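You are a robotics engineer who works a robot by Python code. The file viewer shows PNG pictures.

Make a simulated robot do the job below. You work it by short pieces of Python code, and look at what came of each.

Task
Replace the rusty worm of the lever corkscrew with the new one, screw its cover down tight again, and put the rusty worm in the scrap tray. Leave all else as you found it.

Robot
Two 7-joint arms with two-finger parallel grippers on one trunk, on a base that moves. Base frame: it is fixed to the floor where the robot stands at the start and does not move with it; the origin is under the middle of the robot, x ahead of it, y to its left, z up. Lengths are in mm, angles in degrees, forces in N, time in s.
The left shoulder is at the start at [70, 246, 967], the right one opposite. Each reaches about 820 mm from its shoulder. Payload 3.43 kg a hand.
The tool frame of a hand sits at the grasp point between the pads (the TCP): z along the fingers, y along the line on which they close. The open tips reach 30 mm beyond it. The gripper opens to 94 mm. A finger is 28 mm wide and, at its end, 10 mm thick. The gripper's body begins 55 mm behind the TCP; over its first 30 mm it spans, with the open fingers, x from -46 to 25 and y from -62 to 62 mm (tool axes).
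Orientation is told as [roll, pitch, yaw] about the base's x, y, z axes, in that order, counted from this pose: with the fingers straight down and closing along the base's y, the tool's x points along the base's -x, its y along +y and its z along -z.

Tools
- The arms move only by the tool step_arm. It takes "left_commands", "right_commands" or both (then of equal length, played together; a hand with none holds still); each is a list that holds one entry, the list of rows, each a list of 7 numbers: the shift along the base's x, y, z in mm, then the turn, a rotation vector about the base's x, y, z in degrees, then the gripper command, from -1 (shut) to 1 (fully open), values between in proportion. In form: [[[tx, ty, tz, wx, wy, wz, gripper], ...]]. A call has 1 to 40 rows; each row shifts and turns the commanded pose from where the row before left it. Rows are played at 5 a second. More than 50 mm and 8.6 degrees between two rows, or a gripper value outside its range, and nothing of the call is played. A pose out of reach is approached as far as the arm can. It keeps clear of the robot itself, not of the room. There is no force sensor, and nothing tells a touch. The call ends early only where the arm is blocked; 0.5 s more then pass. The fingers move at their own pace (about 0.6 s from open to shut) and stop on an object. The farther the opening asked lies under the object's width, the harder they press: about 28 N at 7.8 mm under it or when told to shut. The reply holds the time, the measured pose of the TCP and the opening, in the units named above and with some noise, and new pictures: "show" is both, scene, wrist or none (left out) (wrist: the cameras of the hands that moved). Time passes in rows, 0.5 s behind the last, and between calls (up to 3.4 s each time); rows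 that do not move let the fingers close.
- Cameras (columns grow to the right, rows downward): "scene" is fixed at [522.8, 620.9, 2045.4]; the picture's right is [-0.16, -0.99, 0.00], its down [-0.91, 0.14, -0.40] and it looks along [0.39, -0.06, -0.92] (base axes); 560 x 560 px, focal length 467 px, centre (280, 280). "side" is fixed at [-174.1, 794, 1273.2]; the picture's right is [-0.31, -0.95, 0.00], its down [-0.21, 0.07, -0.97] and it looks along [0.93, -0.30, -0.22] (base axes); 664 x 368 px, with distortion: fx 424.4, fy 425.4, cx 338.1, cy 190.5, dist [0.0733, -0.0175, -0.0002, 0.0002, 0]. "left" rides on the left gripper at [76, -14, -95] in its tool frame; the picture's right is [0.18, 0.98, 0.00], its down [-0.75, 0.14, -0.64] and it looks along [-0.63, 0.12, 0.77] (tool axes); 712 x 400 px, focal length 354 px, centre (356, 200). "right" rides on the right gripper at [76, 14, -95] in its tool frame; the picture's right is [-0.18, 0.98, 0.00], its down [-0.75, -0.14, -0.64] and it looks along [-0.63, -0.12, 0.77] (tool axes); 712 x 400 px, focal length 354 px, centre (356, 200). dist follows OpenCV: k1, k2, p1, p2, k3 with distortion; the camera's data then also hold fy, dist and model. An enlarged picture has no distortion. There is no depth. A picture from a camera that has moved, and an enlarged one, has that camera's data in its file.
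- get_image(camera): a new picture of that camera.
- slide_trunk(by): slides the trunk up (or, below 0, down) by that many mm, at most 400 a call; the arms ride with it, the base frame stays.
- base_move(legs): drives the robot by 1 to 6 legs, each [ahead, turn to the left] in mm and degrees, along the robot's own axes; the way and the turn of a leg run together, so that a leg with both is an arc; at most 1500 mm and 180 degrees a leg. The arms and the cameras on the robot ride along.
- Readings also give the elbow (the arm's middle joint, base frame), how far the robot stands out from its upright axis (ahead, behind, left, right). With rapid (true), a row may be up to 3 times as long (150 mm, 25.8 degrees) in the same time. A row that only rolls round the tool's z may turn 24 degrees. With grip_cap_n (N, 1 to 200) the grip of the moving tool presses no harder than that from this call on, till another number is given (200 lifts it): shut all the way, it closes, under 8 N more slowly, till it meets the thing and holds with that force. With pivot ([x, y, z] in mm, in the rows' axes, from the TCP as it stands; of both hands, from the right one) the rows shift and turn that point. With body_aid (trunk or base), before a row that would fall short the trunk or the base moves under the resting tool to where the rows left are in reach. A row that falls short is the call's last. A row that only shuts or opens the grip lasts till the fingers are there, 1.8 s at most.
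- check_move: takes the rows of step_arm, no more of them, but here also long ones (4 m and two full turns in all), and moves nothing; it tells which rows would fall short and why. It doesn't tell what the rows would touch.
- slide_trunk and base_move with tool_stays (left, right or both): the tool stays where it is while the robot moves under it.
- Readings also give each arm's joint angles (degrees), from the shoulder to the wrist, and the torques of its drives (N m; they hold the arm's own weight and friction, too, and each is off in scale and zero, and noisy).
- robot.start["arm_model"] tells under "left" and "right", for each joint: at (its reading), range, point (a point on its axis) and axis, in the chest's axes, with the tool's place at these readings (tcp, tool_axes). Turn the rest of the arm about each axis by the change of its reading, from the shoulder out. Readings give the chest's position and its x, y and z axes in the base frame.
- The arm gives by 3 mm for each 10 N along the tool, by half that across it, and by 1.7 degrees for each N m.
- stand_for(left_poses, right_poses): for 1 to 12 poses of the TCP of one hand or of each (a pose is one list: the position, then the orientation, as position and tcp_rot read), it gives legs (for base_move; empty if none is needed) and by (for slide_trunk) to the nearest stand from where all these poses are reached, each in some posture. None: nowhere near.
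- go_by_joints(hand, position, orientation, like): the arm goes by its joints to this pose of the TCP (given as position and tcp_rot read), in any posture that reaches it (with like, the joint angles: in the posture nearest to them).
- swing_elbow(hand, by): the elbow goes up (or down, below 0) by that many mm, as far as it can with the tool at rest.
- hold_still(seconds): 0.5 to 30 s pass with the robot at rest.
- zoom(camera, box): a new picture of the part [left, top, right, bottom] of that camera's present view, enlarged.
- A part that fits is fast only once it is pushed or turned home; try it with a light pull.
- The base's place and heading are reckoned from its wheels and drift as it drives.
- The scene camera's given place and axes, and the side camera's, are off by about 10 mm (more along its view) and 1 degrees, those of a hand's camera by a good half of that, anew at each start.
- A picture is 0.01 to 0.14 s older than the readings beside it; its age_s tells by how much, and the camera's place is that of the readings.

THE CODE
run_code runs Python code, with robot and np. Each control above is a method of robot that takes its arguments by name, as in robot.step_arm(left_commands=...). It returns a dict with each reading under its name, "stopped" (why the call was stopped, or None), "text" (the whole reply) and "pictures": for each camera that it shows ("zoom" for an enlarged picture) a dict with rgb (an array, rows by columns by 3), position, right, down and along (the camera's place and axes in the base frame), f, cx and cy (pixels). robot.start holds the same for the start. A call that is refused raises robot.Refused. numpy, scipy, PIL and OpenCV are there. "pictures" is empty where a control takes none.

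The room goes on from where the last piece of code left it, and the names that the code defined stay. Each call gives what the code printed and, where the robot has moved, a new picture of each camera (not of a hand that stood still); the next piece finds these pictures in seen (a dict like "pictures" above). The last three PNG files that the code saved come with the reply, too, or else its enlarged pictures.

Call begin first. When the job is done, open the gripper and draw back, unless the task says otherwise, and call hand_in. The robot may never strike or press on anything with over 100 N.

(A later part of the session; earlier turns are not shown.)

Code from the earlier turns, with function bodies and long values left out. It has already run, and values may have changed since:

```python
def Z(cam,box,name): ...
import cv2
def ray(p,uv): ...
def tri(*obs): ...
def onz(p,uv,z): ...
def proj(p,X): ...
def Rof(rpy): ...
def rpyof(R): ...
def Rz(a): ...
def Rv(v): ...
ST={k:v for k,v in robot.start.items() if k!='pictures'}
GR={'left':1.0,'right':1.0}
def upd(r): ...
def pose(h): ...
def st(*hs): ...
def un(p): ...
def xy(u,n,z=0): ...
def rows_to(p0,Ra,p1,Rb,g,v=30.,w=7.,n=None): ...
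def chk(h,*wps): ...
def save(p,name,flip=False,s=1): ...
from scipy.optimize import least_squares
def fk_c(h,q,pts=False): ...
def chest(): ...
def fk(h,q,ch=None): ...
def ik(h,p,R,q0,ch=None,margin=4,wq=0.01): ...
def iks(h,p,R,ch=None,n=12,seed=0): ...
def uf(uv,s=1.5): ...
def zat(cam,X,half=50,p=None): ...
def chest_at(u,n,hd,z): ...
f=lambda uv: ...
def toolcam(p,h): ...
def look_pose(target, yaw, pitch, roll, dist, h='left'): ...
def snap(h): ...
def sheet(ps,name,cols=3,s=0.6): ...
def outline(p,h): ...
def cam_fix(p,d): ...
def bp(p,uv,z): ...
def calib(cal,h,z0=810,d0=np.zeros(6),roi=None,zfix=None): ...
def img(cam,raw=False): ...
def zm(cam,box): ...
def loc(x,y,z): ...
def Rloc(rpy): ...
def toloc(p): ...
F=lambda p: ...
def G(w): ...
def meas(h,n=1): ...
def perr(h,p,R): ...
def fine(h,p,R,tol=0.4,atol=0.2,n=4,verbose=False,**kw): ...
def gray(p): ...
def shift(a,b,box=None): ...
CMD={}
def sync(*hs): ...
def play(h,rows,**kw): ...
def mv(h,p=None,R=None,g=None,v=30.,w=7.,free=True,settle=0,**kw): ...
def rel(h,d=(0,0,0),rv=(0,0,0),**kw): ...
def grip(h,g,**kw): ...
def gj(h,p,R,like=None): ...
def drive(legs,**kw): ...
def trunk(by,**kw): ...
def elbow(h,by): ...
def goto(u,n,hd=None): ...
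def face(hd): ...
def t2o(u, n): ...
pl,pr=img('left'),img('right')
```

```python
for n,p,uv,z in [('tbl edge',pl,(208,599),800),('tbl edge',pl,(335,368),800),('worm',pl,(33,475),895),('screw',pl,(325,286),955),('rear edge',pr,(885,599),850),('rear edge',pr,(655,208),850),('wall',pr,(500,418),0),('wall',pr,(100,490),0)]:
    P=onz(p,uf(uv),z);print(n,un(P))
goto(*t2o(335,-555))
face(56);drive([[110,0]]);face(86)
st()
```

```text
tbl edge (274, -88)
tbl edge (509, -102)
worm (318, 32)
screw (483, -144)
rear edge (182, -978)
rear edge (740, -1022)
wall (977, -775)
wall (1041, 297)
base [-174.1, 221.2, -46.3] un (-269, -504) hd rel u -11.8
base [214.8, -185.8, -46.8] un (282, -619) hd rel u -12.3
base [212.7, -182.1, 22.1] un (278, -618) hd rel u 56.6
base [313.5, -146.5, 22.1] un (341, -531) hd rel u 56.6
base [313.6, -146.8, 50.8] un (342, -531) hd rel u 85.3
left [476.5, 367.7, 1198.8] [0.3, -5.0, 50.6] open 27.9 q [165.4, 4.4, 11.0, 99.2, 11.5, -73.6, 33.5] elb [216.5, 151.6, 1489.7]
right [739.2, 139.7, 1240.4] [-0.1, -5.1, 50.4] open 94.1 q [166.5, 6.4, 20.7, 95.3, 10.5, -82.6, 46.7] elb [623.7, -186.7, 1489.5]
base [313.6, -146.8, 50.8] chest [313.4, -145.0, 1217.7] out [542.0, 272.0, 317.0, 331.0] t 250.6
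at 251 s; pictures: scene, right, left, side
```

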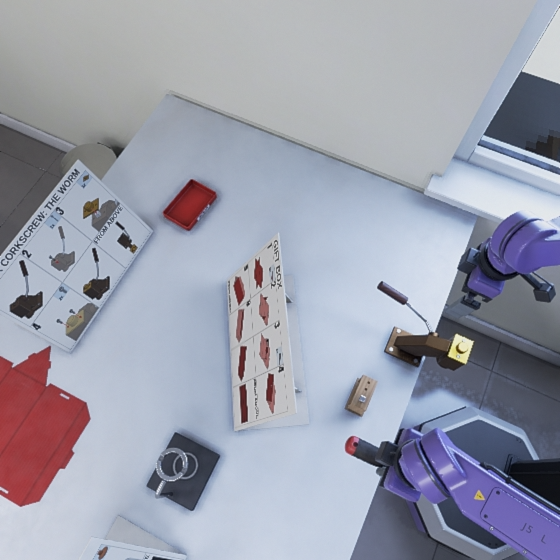

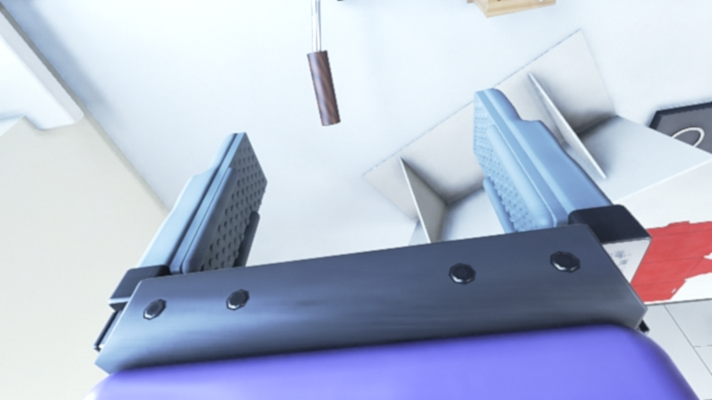

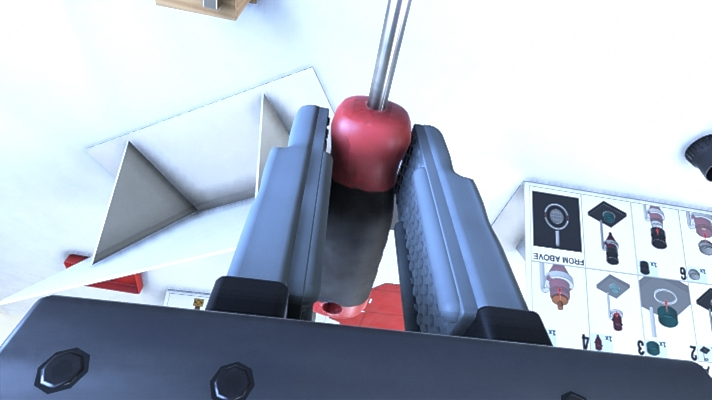

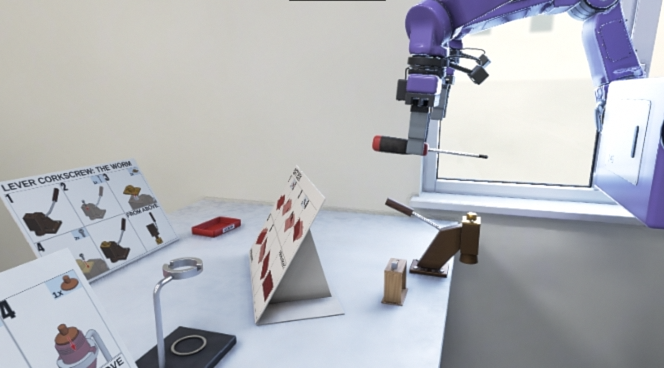

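```python
np.set_printoptions(suppress=True,linewidth=160)
for a in(-40,-55,-70):
    RL=Rloc([0,-90,a]);PL=loc(520,-10,1140)-RL[:,2]*18
    print(a,chk('left',(loc(520,150,1170),Rloc([0,-45,a/2])),(PL,RL))[:150])
    print([x[0] for x in iks('left',PL,RL,n=3)])
    for s in(1,-1):
        z=RL[:,0];y=s*RL[:,2];RR=np.stack([np.cross(y,z),y,z],1);PR=loc(520,-10,1140)-z*48
        print('  ',s,(rpyof(Rz(-50.8)@RR)).round(),chk('right',(PR-z*90,RR),(PR,RR))[:150])
```

```text
-40 every row is in reach
[array([144.,   2.,  24., 129., -44.,  80., -31.]), array([106.,  44.,  60., 129., -39.,  55., -74.])]
   1 [   0.    0. -130.] right hand would fall short: row 1, 2 (row 1: the arm would meet the robot's body; short by 13.0 mm and 12.0 degrees; another posture of the arm reach
   -1 [ 0.  0. 50.] every row is in reach
-55 every row is in reach
[array([124.,  37.,  40., 124., -66.,  46., -32.]), array([100.,  51.,  66., 124., -55.,  28., -51.]), array([110.,  47.,  55., 124., 137., -34., 155.])]
   1 [  -0.    0. -145.] right hand would fall short: row 1, 2 (row 1: the arm would meet the robot's body; short by 24.0 mm and 24.0 degrees; another posture of the arm reach
   -1 [ 0.  0. 35.] every row is in reach
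-70 every row is in reach
[array([ 122.,   39.,   40.,  114., -104.,   42.,    3.]), array([ 117.,   43.,   46.,  114., -106.,   36.,    5.])]
   1 [  -0.    0. -160.] right hand would fall short: row 1, 2 (row 1: the arm would meet the robot's body; short by 34.0 mm and 38.0 degrees; another posture of the arm reach
   -1 [ 0.  0. 20.] every row is in reach
at 251 s; pictures: scene, side
```

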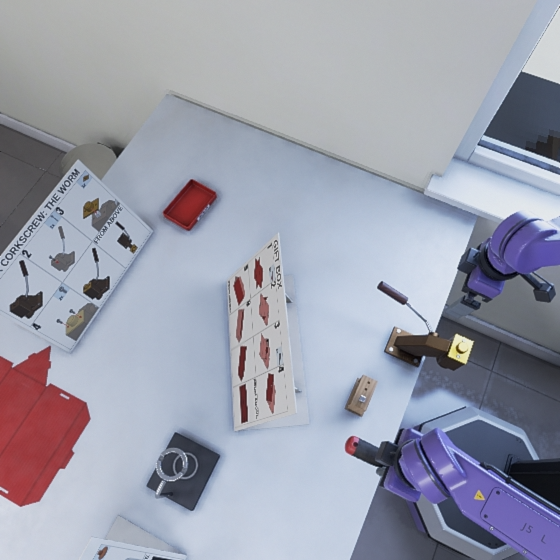

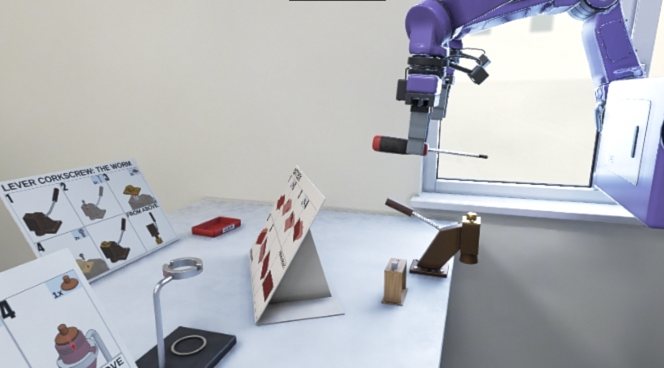

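```python
mv('right',loc(480,-260,1270),Rloc([0,0,45]))
a=-45;RL=Rloc([0,-90,a]);HC=loc(520,-10,1140);PL=HC-RL[:,2]*18
mv('left',loc(520,150,1170),Rloc([0,-45,a/2]));mv('left',PL,RL)
RR=Rloc([0,0,45])
w=(HC+RR[:,0]*120+[0,0,100],RR);print(toloc(w[0]),chk('right',w))
mv('right',*w);st()
H1=img('right');save(H1,'a',s=1.5)
```

```text
[ 435.1  -94.9 1240. ] every row is in reach
left [630.6, 248.8, 1140.9] [-3.7, -89.8, 9.6] open 28.0 q [37.0, 41.8, 128.7, 128.1, -163.8, -34.3, 55.8] elb [123.9, 297.4, 1043.2]
right [660.3, 128.7, 1239.0] [-0.1, 0.2, 96.0] open 94.1 q [158.0, 20.5, 45.1, 100.3, -1.9, -94.9, 30.1] elb [689.5, -201.6, 1466.6]
base [313.6, -146.8, 50.8] chest [311.3, -145.4, 1216.8] out [544.0, 272.0, 498.0, 402.0] t 258.9
at 259 s; pictures: scene, right, left, side, a.png
```

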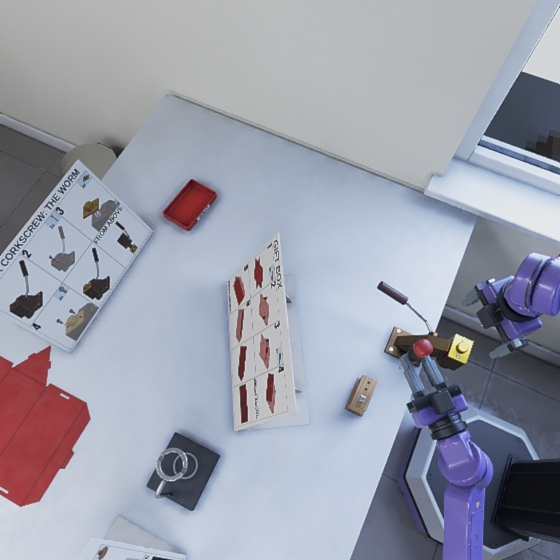

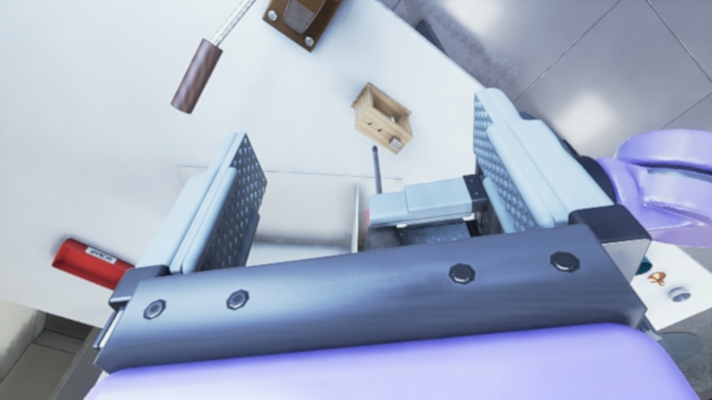

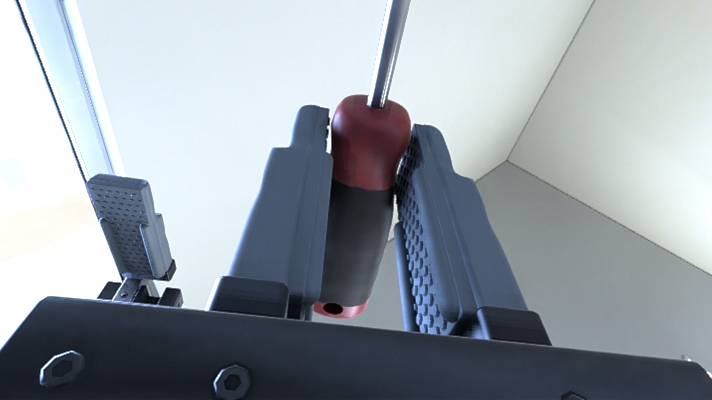

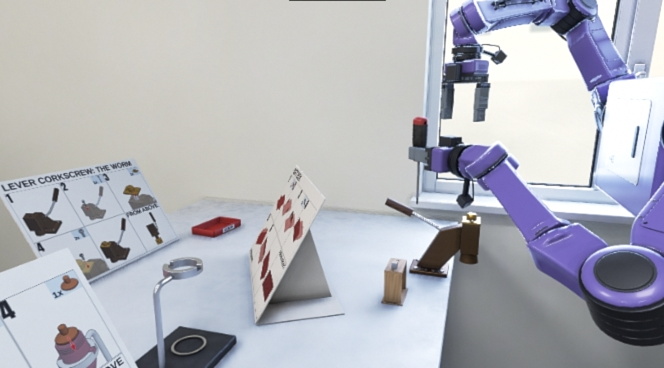

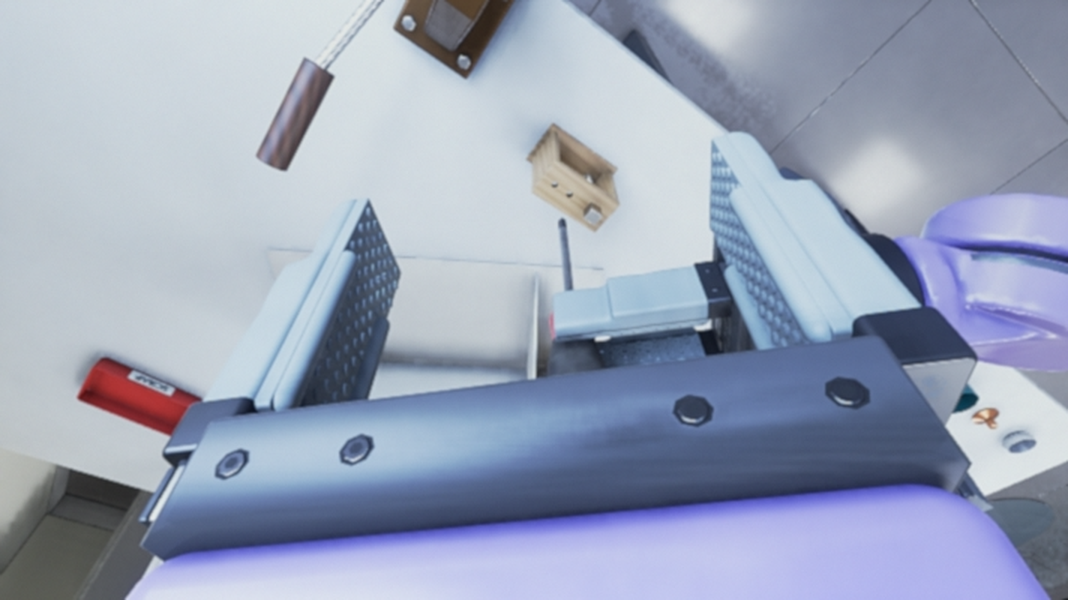

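```python
def view_at(h,target,rpy_loc,dist,ang=28):
    R=Rloc(rpy_loc);s=-1 if h=='left' else 1
    c=np.array([68,-15,-80.5]) if h=='left' else np.array([77,12,-102.5])
    d=np.array([-np.sin(np.radians(ang)),0,np.cos(np.radians(ang))]);d[1]=-c[1]/135;d/=np.linalg.norm(d)
    return np.array(target)-R@(c+d*dist),R
HV=[]
for rpy in([0,-22,45],[0,-22,100]):
    w=view_at('right',HC+[0,0,-10],rpy,310,27);c=chk('right',w);print(toloc(w[0]),c[:100])
    if 'every' in c:
        mv('right',*w,settle=1);HV.append(zat('right',HC+[0,0,-5],110));save(HV[-1],'abc'[len(HV)-1],s=1.5)
st('right')
```

```text
[ 421.9  -86.2 1266.4] every row is in reach
[ 526.2 -134.1 1266.4] every row is in reach
right [750.8, 176.3, 1266.0] [0.1, -22.0, 150.7] open 94.1 q [129.0, 36.0, 70.2, 78.7, -6.8, -108.5, -23.7] elb [785.6, -183.4, 1367.9]
base [313.6, -146.8, 50.8] chest [311.2, -145.8, 1216.0] out [593.0, 272.0, 498.0, 471.0] t 262.6
at 263 s; pictures: scene, right, left, side, a.png, b.png
```

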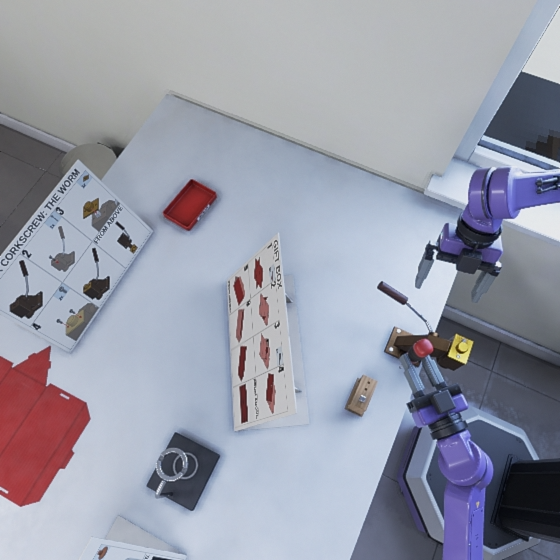

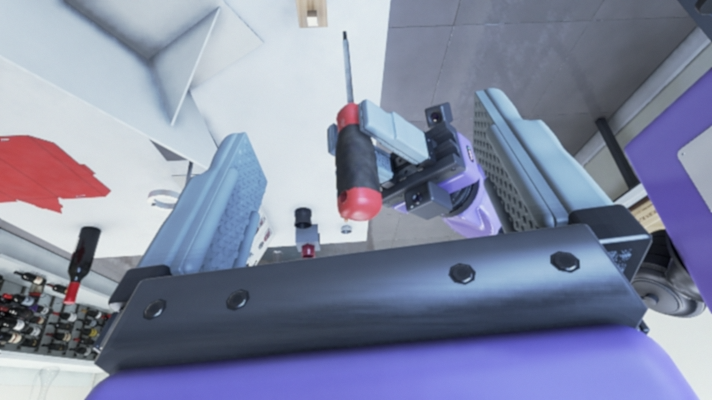

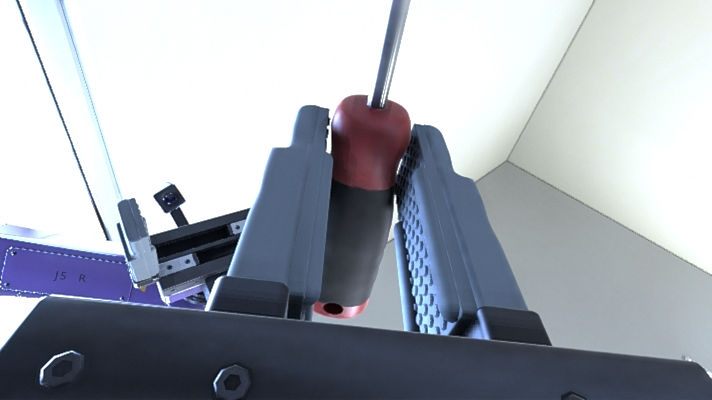

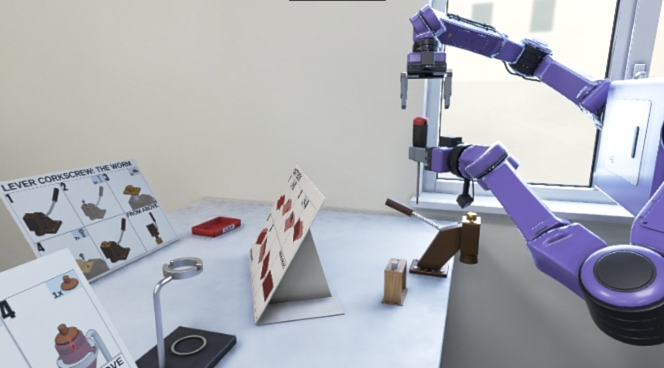

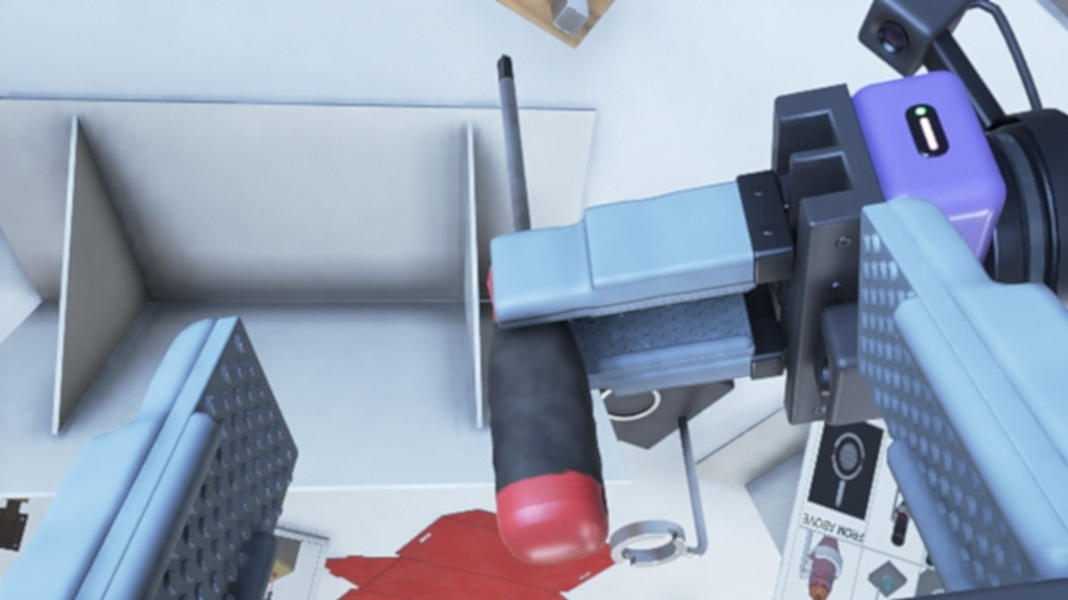

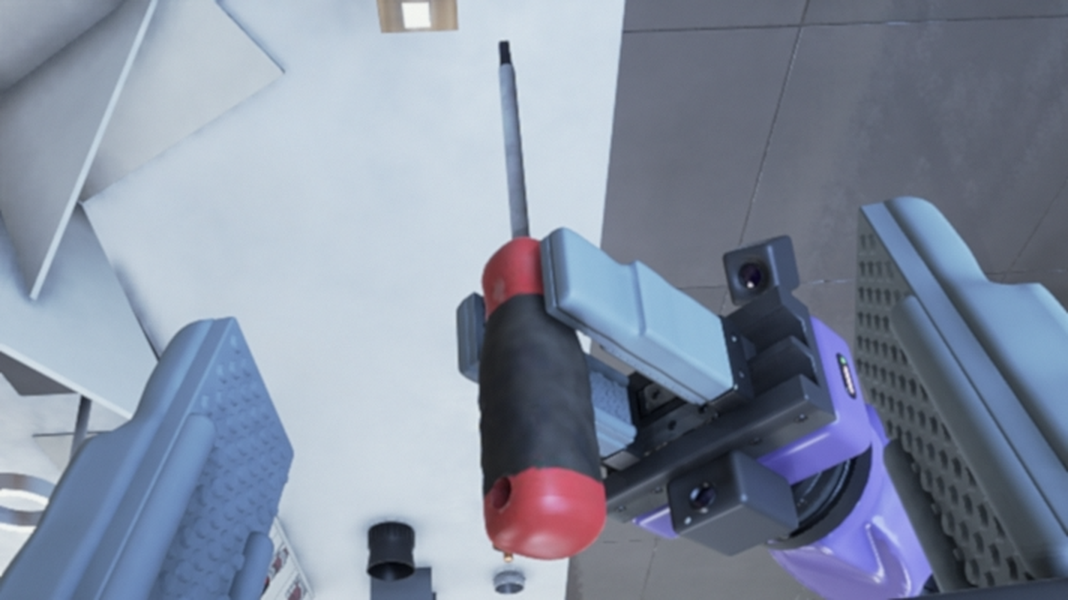

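```python
def plane_of(p,uvs):
    o=np.array(p['position']);D=np.array([ray(p,uv)[1] for uv in uvs]);n=np.linalg.svd(D)[2][-1];return o,n,np.degrees(D@n).round(2)
def line_of(*pl):
    Nn=np.array([n for o,n,_ in pl]);d=np.linalg.svd(Nn)[2][-1];d*=-np.sign(d[2])
    return d,Nn,np.array([n@o for o,n,_ in pl])
def line_at(L,z):
    d,Nn,b=L;xyv=np.linalg.lstsq(Nn[:,:2],b-Nn[:,2]*z,rcond=None)[0];return np.r_[xyv,z]
p1=plane_of(HV[0],[f(x) for x in[(504,57),(522,228),(540.5,400),(552.5,520)]]);p2=plane_of(HV[1],[f(x) for x in[(504,43),(519,235),(537.5,420),(545,510)]])
print(p1[2],p2[2]);L=line_of(p1,p2);print('dir',L[0],'in left',CMD['left'][1].T@L[0])
tip,e=tri((HV[0],f((504,56))),(HV[1],f((504,42))));print('tip',tip,e)
pl_,Rl_=CMD['left']
for z in(tip[2],1140,1188,1220):
    X=line_at(L,z);print(X.round(1),(Rl_.T@(X-pl_)).round(1))
pc=img('left');pp=plane_of(pc,[(401,0),(376,107),(340,305)]);print(pp[2],[(line_at(L,z)-pp[0])@pp[1] for z in(1090,1140,1220)])
print(tri((HV[0],f((556,540))),(HV[1],f((546,535)))))
```

```text
[-0.   -0.    0.02 -0.01] [ 0.04 -0.08  0.03  0.  ]
dir [ 0.01936752 -0.00505592 -0.99979965] in left [ 0.99978953 -0.00744449  0.01911717]
tip [ 654.1  251.3 1016.2] [0.4, 0.4]
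[ 654.   251.6 1016.2] [124.3   1.4  23. ]
[ 651.6  252.3 1140. ] [ 0.5  2.3 20.7]
[ 650.7  252.5 1188. ] [-47.5   2.7  19.8]
[ 650.1  252.7 1220. ] [-79.5   2.9  19.1]
[ 0.24 -0.33  0.12] [np.float64(3.2646417240506493), np.float64(1.6558495900621664), np.float64(-0.9182178243196844)]
(array([ 650. ,  253.4, 1215.7]), [1.0, 1.0])
at 263 s; pictures: none, as the robot has not moved
```

```python
ax=Rl_@np.array([1,0.002,0.019]);ax/=np.linalg.norm(ax)
y_=-Rl_[:,2];y_=y_-ax*(y_@ax);y_/=np.linalg.norm(y_);RH=np.stack([np.cross(y_,ax),y_,ax],1)
PH=pl_+Rl_@np.array([-49,1.2,19.8])
print(rpyof(Rz(-50.8)@RH),chk('right',(PH-ax*100,RH),(PH,RH)))
mv('right',PH-ax*100,RH,g=G(62));mv('right',PH-ax*40,RH,v=15,settle=1)
save(img('right'),'a',s=1.5);save(zm('left',[260,0,480,330]),'b')
st()
```

```text
[-1.06763814 -0.14016933 45.03328698] every row is in reach
left [630.6, 248.7, 1140.8] [13.0, -89.9, -7.0] open 28.0 q [37.1, 41.8, 128.7, 128.2, -163.6, -34.5, 55.8] elb [130.1, 299.3, 1042.0]
right [650.6, 250.0, 1229.0] [-1.4, 0.2, 95.6] open 62.1 q [138.8, 3.7, 52.5, 70.3, -2.8, -102.9, 33.9] elb [674.2, -86.5, 1424.3]
base [313.6, -146.8, 50.8] chest [311.1, -143.9, 1216.3] out [571.0, 272.0, 498.0, 318.0] t 266.5
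at 266 s; pictures: scene, right, left, side, a.png, b.png
```

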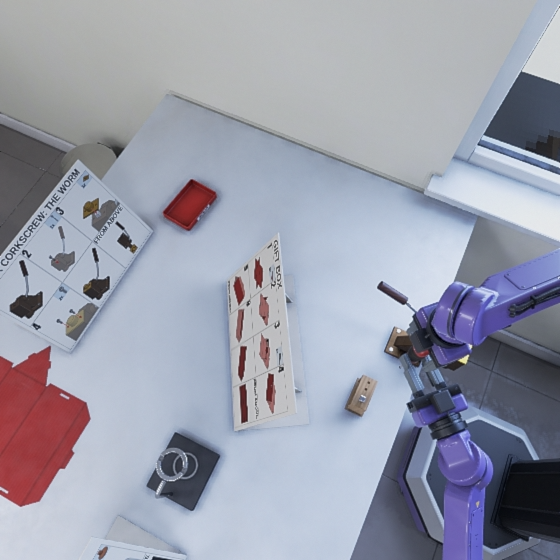

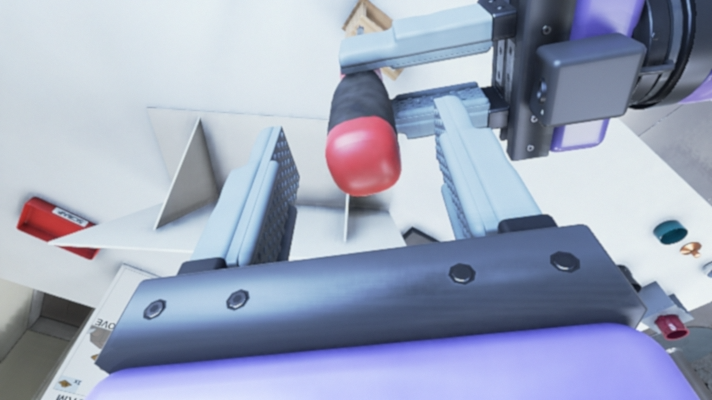

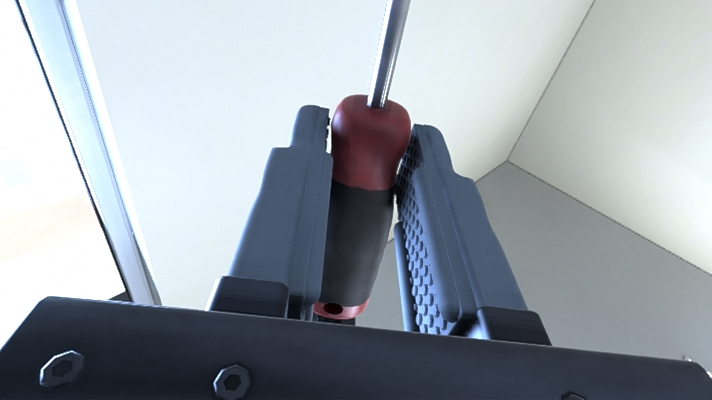

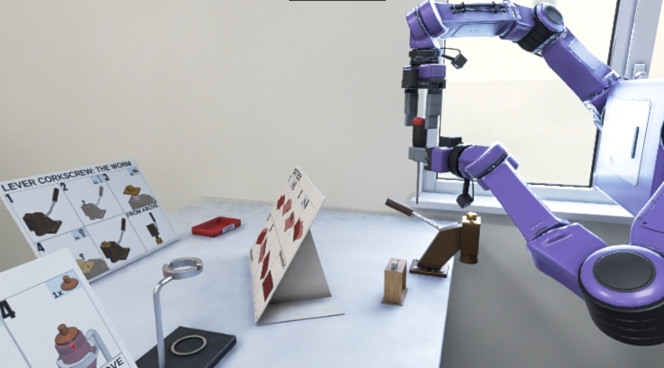

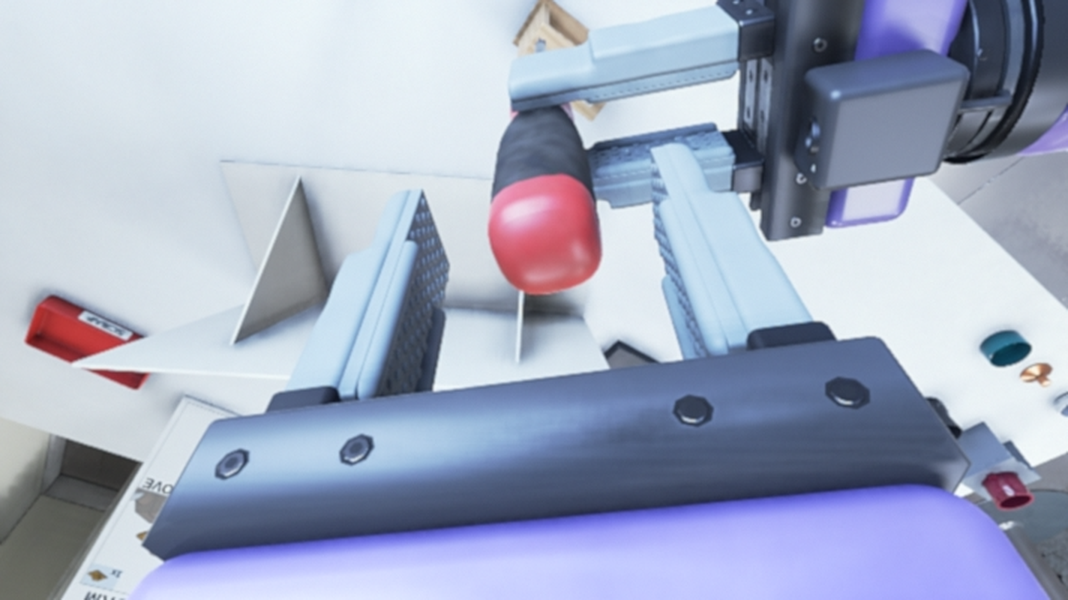

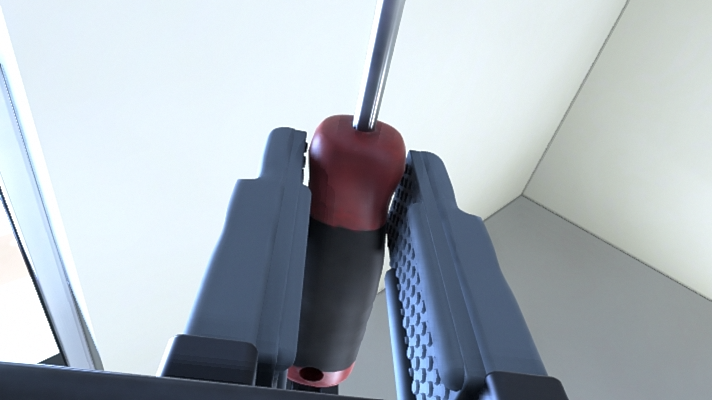

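```python
mv('right',PH,RH,v=8,g=G(48),settle=2)
def draw(p,pts=(),lines=(),col=(0,255,0),s=1.5):
    im=cv2.resize(p['rgb'],None,fx=s,fy=s,interpolation=cv2.INTER_CUBIC).copy()
    for X in pts:
        u,v=proj(p,X)*s;cv2.drawMarker(im,(int(round(u-.5)),int(round(v-.5))),col,cv2.MARKER_CROSS,11,1)
    for a,b in lines:
        A=proj(p,a)*s;B=proj(p,b)*s;cv2.line(im,tuple(int(round(x-.5)) for x in A),tuple(int(round(x-.5)) for x in B),col,1,cv2.LINE_AA)
    return im
pr_,Rr_=pose('right')
save(draw(img('right'),[pr_+Rr_@[0,0,z] for z in(-30,0,30,60,170)]),'a')
save(draw(zm('left',[260,200,440,340]),[pr_+Rr_@[x,y,30] for x in(-14,14) for y in(-24,24)]),'b')
save(zm('side',[385,80,475,210]),'c')
```

```text
at 268 s; pictures: scene, right, left, side, a.png, b.png, c.png
```

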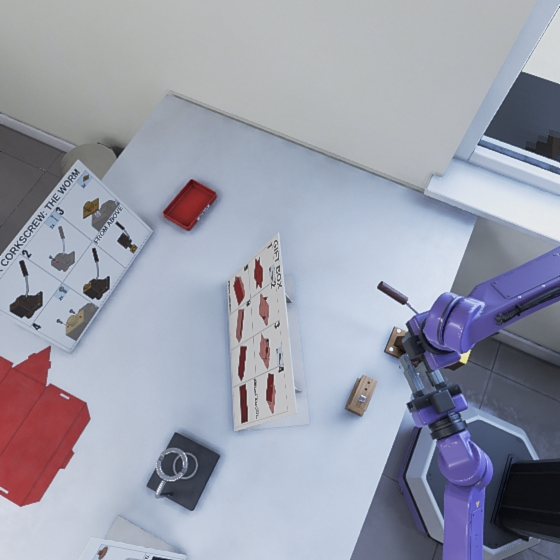

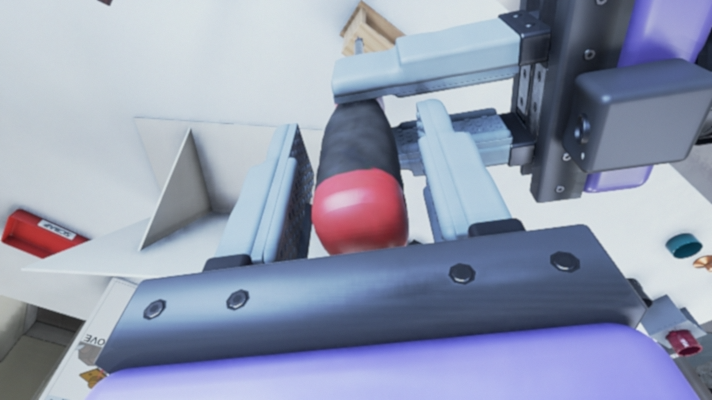

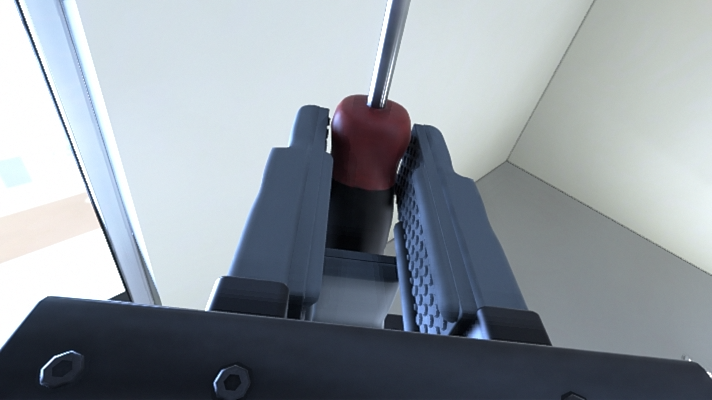

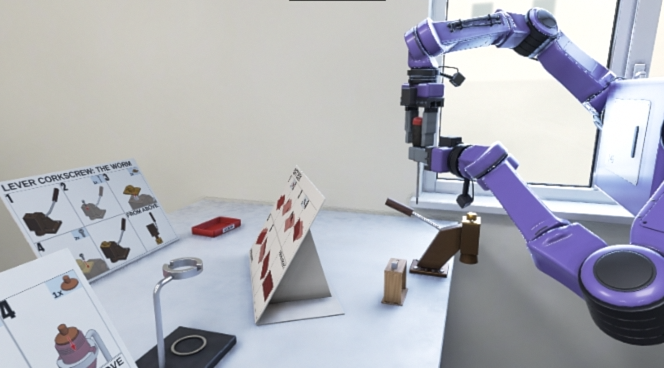

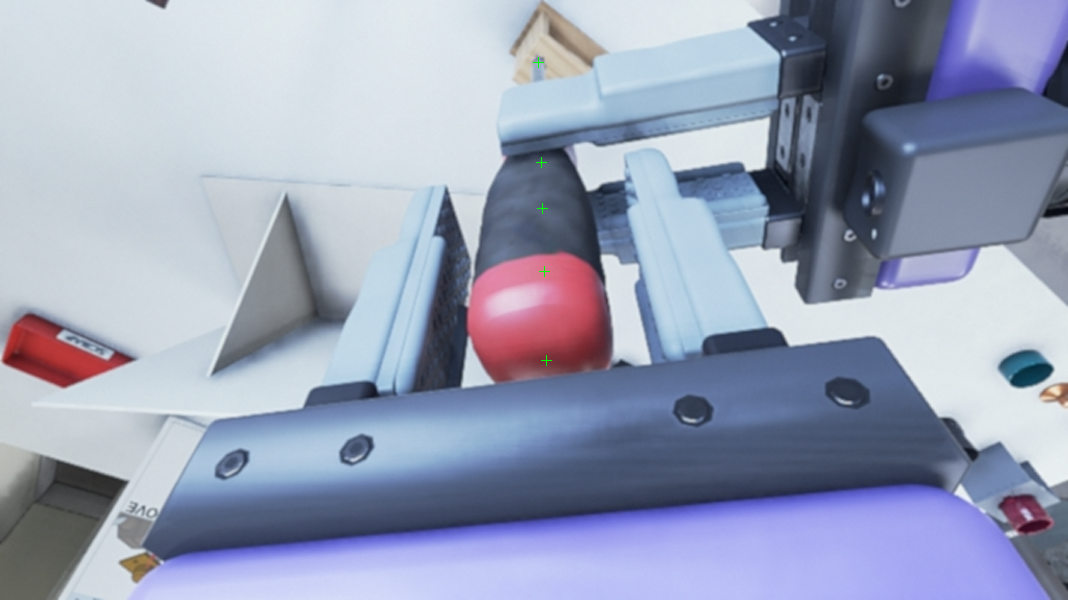

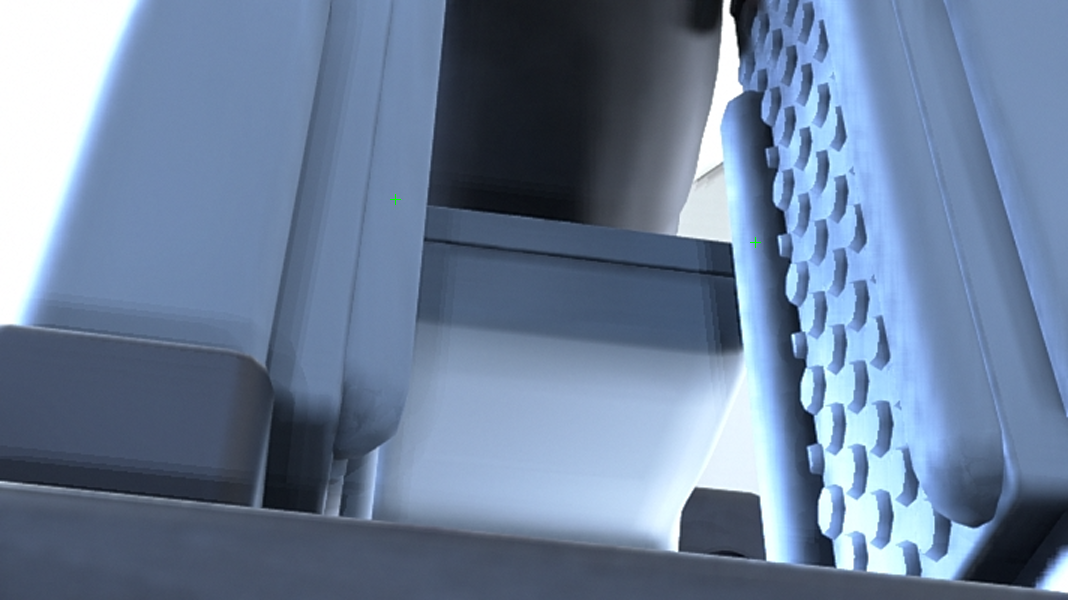

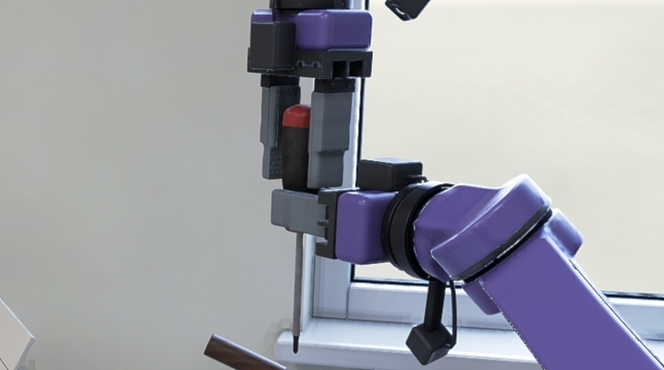

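```python
rel('right',RH[:,1]*-0.7+ax*1.5,settle=1)
print(grip('right',-1,grip_cap_n=8));print(grip('right',-1,grip_cap_n=200));print(perr('right',*CMD['right']),perr('left',*CMD['left']))
save(zm('right',[280,10,440,100]),'a')
```

```text
31.2
30.1
(array([-0.72, -0.43, -0.77]), array([ 0.01, -0.09,  0.5 ])) (array([-0.6 ,  1.14,  0.3 ]), array([-0.12,  0.01, -0.33]))
at 271 s; pictures: scene, right, left, side, a.png
```

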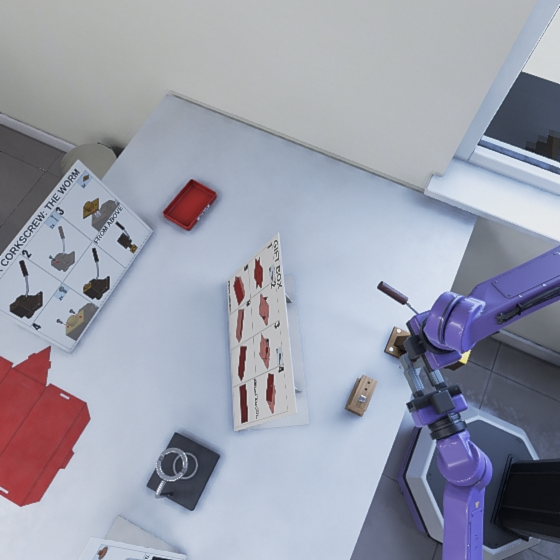

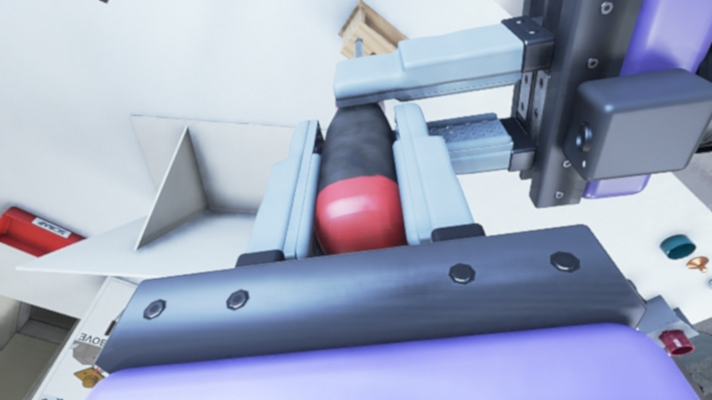

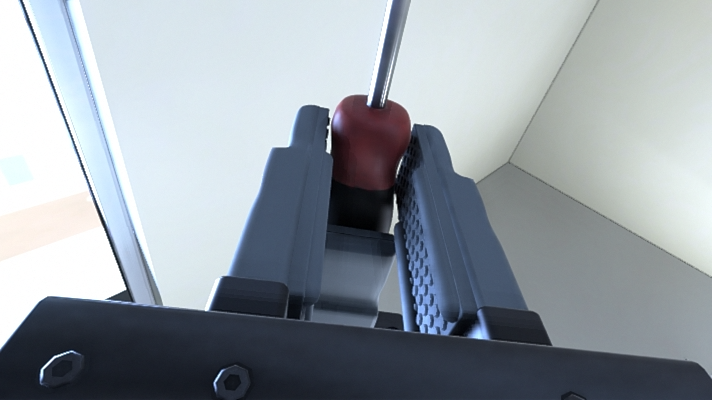

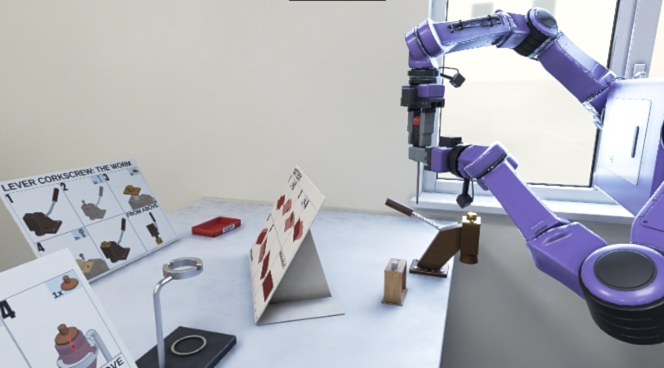

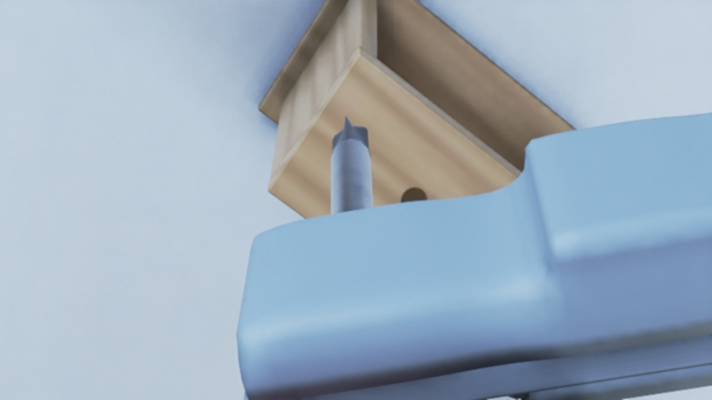

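```python
HAND=dict(RL=RL.copy(),PL=PL.copy(),PH=CMD['right'][0].copy(),RH=RH.copy())
grip('left',G(60))
rel('left',-RL[:,2]*70,v=15)
t0=zm('right',[320,15,400,60]);save(t0,'a')
wl=(loc(450,170,1120),Rloc([0,-45,-45]));print(chk('left',wl))
mv('left',*wl,g=1)
st()
```

```text
every row is in reach
left [465.7, 310.4, 1119.4] [-0.3, -45.2, 6.2] open 94.2 q [67.0, 78.6, 121.3, 136.9, -79.8, -64.6, 32.8] elb [2.3, 307.9, 1200.2]
right [651.8, 251.5, 1187.8] [-1.1, -0.1, 95.8] open 30.0 q [135.9, 5.1, 52.5, 75.0, -9.1, -95.8, 32.7] elb [685.5, -79.1, 1414.8]
base [313.6, -146.8, 50.8] chest [312.7, -144.0, 1216.6] out [573.0, 272.0, 595.0, 324.0] t 274.8
at 275 s; pictures: scene, left, side, a.png
```

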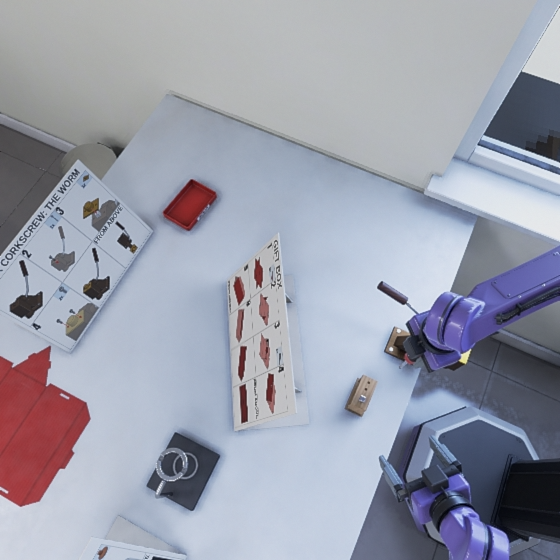

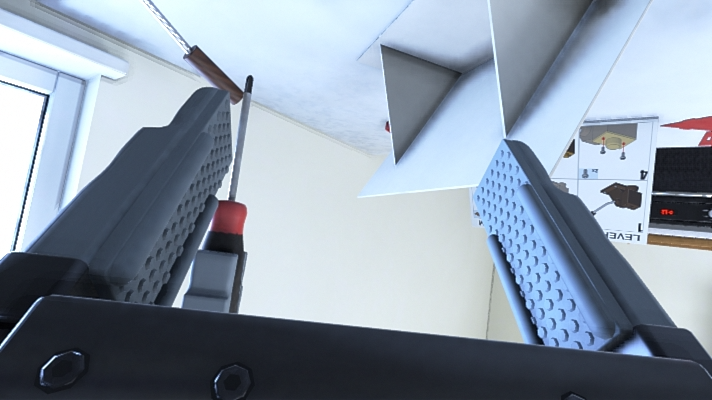

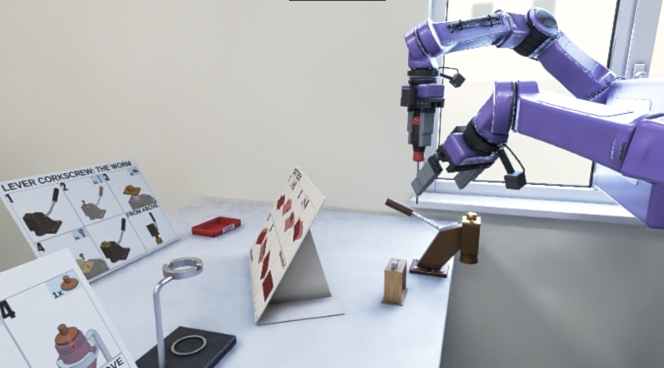

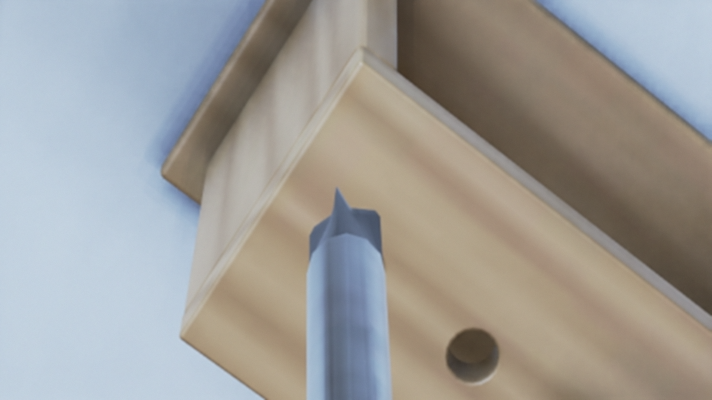

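```python
def roll(h,deg,step=20,g=None,dz=0,**kw):
    # deg>0: anticlockwise seen from above (fingers down)
    n=max(1,int(np.ceil(abs(deg)/step)));a=-CMD[h][1][:,2]*deg/n
    return play(h,[[0,0,dz/n,*map(float,a),GR[h] if g is None else g]]*n,**kw)
mv('right',loc(520,-10,1190),Rloc([0,0,45]),settle=1)
TIP=np.array([0,0,171.])
def tipw(cmd=False):
    p,R=CMD['right'] if cmd else pose('right');return p+R@TIP
w=view_at('left',tipw(),[0,-50,-55],190,27);print(toloc(w[0]),chk('left',w))
mv('left',*w,settle=1)
pl=img('left');u,v=proj(pl,tipw());box=[u-35,v-20,u+36,v+20];print(box)
RV=[]
for d in(0,90,90,-90,-90,-90,90):
    if d: roll('right',d)
    upd(robot.hold_still(seconds=0.5));RV.append((zm('left',box),pose('right'),list(ST['right_joint angles'])))
    print(ST['right_position'],ST['right_tcp_rot'],ST['right_joint angles'])
sheet([draw(z,[p+R@TIP],s=1) for z,(p,R),q in RV],'a',s=0.6)
```

```text
[ 468.6   51.6 1061.6] every row is in reach
[np.float64(331.8761234438813), np.float64(100.20111676513628), np.float64(402.8761234438813), np.float64(140.20111676513628)]
[648.6, 249.3, 1190.0] [0.0, 0.1, 95.9] [135.8, 5.5, 52.7, 75.2, -8.2, -96.1, 32.6]
[648.3, 249.6, 1189.5] [0.1, 0.2, -174.2] [121.6, 12.6, 73.7, 75.1, -22.6, -110.1, -41.4]
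[648.5, 249.1, 1188.9] [-0.1, -0.2, -84.3] [105.5, 13.9, 95.9, 74.7, -30.8, -129.6, -115.2]
[649.0, 248.8, 1189.0] [-0.1, -0.2, -174.2] [121.1, 12.8, 74.4, 74.9, -22.8, -110.6, -41.2]
[650.5, 250.3, 1189.8] [0.0, -0.1, 95.8] [136.3, 5.2, 52.3, 74.8, -7.4, -96.0, 32.3]
[650.3, 250.5, 1190.1] [0.0, 0.0, 6.0] [147.6, -7.6, 32.1, 74.6, 14.6, -88.3, 105.0]
[649.9, 251.5, 1191.0] [-0.1, 0.0, 96.0] [136.2, 5.1, 52.3, 74.6, -7.5, -96.2, 32.2]
at 291 s; pictures: scene, left, side, a.png
```

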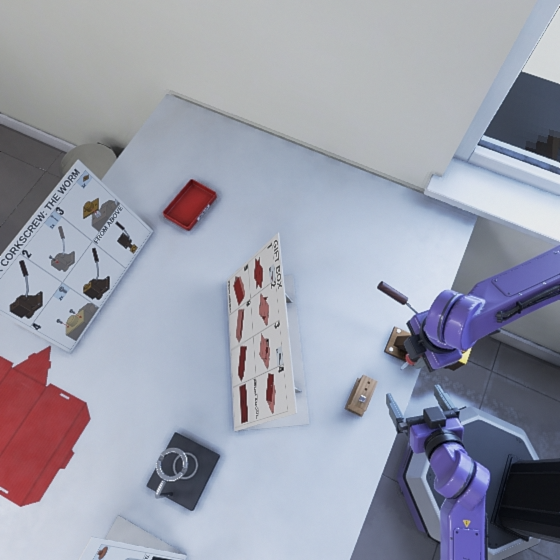

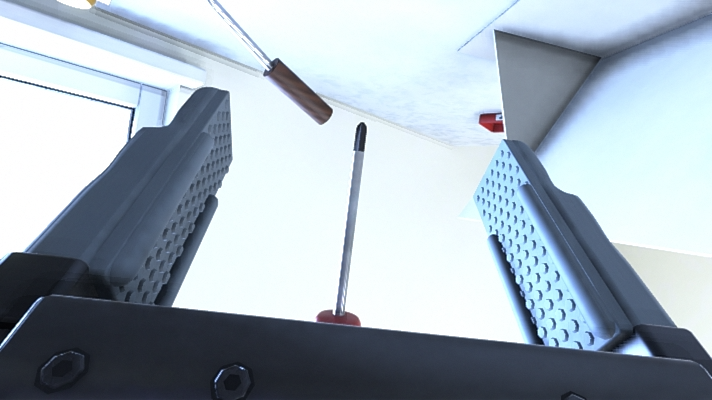

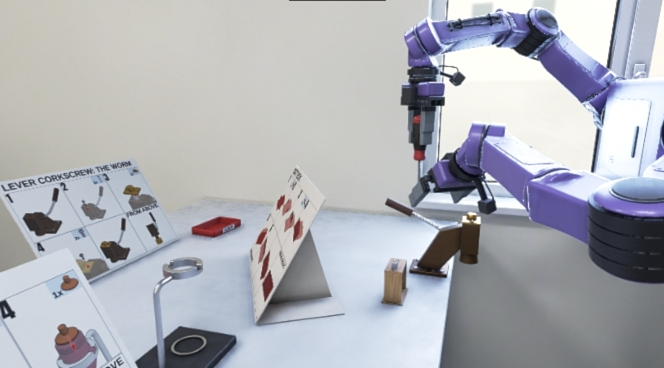

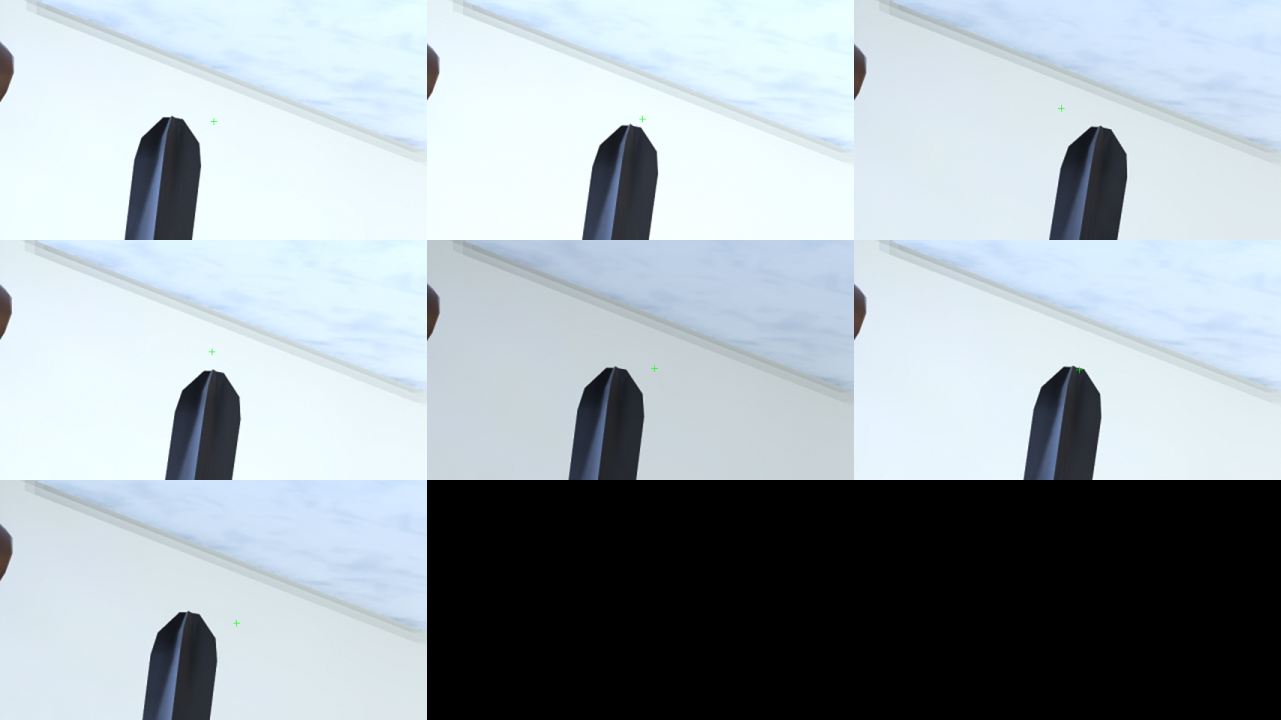

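```python
def tip_px(z):
    g=gray(z);bg=np.percentile(g,80);m=(g<bg*0.55).astype(np.uint8)
    n,lab,stt,cen=cv2.connectedComponentsWithStats(m)
    k=[i for i in range(1,n) if stt[i,1]+stt[i,3]>=g.shape[0]-1 and stt[i,4]>500];k=max(k,key=lambda i:stt[i,4])
    ys,xs=np.nonzero(lab==k);y0=ys.min();rows=np.arange(y0+85,g.shape[0]-2)
    c=np.array([(xs[ys==y].min()+xs[ys==y].max()+1)/2 for y in rows]);wd=np.array([(xs[ys==y].max()-xs[ys==y].min()+1) for y in rows])
    a,b=np.polyfit(rows+.5,c,1);return np.array([a*(y0+2)+b,y0+2]),wd.mean()
def ferr_px(p):
    im=p['rgb'].astype(float);red=im[...,0]-(im[...,1]+im[...,2])/2;m=red>25
    m[:280]=0;m[:,:280]=0;m[:,420:]=0
    return m
RV2=[];cur=45
for yaw in(0,-45,-70,-20,30,60,90,120,150,180,210,235,200,165,110,70,45):
    roll('right',yaw-cur);cur=yaw;upd(robot.hold_still(seconds=0.5))
    RV2.append((zm('left',box),zm('left',[300,280,371,320]),pose('right'),yaw))
sheet([r[1] for r in RV2[:6]],'a')
obs=[(z,tip_px(z),pr,y) for z,_,pr,y in RV2]
def res(x): return np.concatenate([(proj(z,p+R@x[:3]+x[3]*z['right'])-t[0])*190/z['f'] for z,t,(p,R),y in obs])
s=least_squares(res,[0,0,171,0]);print(s.x.round(2),s.fun.reshape(-1,2).std(0))
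pc_,Rc_=CMD['right']
def res2(x): return np.concatenate([(proj(z,pc_+Rz(y-45)@Rc_@x[:3]+x[3]*z['right'])-t[0])*190/z['f'] for z,t,(p,R),y in obs])
s2=least_squares(res2,[0,0,171,0]);print(s2.x.round(2),s2.fun.reshape(-1,2).std(0));print(s2.fun.reshape(-1,2).round(1).T)
for z,t,(p,R),y in obs:
    d=R.T@(z['position']-p-R@s.x[:3]);print(y,round(np.degrees(np.arctan2(d[1],d[0]))%90,1),round(t[1]*190/z['f'],2))
```

```text
[  2.49   0.35 171.23  -0.77] [0.61350848 0.58671423]
[  2.4    0.41 170.89  -0.16] [0.39028421 0.40300111]
[[ 0.6 -0.3  0.1 -0.  -0.  -0.2 -0.3 -0.6  0.   0.7 -0.2 -0.6  0.   0.3  0.1  0.7 -0.3]
 [-1.1  0.1 -0.   0.1 -0.3  0.  -0.2  0.1 -0.3 -0.2 -0.1  0.3  0.2  0.7  0.3 -0.3  0.7]]
0 48.4 4.9
-45 2.6 6.14
-70 67.8 5.86
-20 28.5 4.79
30 79.0 6.06
60 18.6 5.6
90 48.7 4.81
120 77.9 5.95
150 18.2 5.55
180 47.5 4.76
210 77.1 6.03
235 12.4 5.89
200 67.3 5.8
165 33.2 4.55
110 68.6 5.77
70 29.3 4.56
45 3.5 6.06
at 317 s; pictures: scene, side, a.png
```

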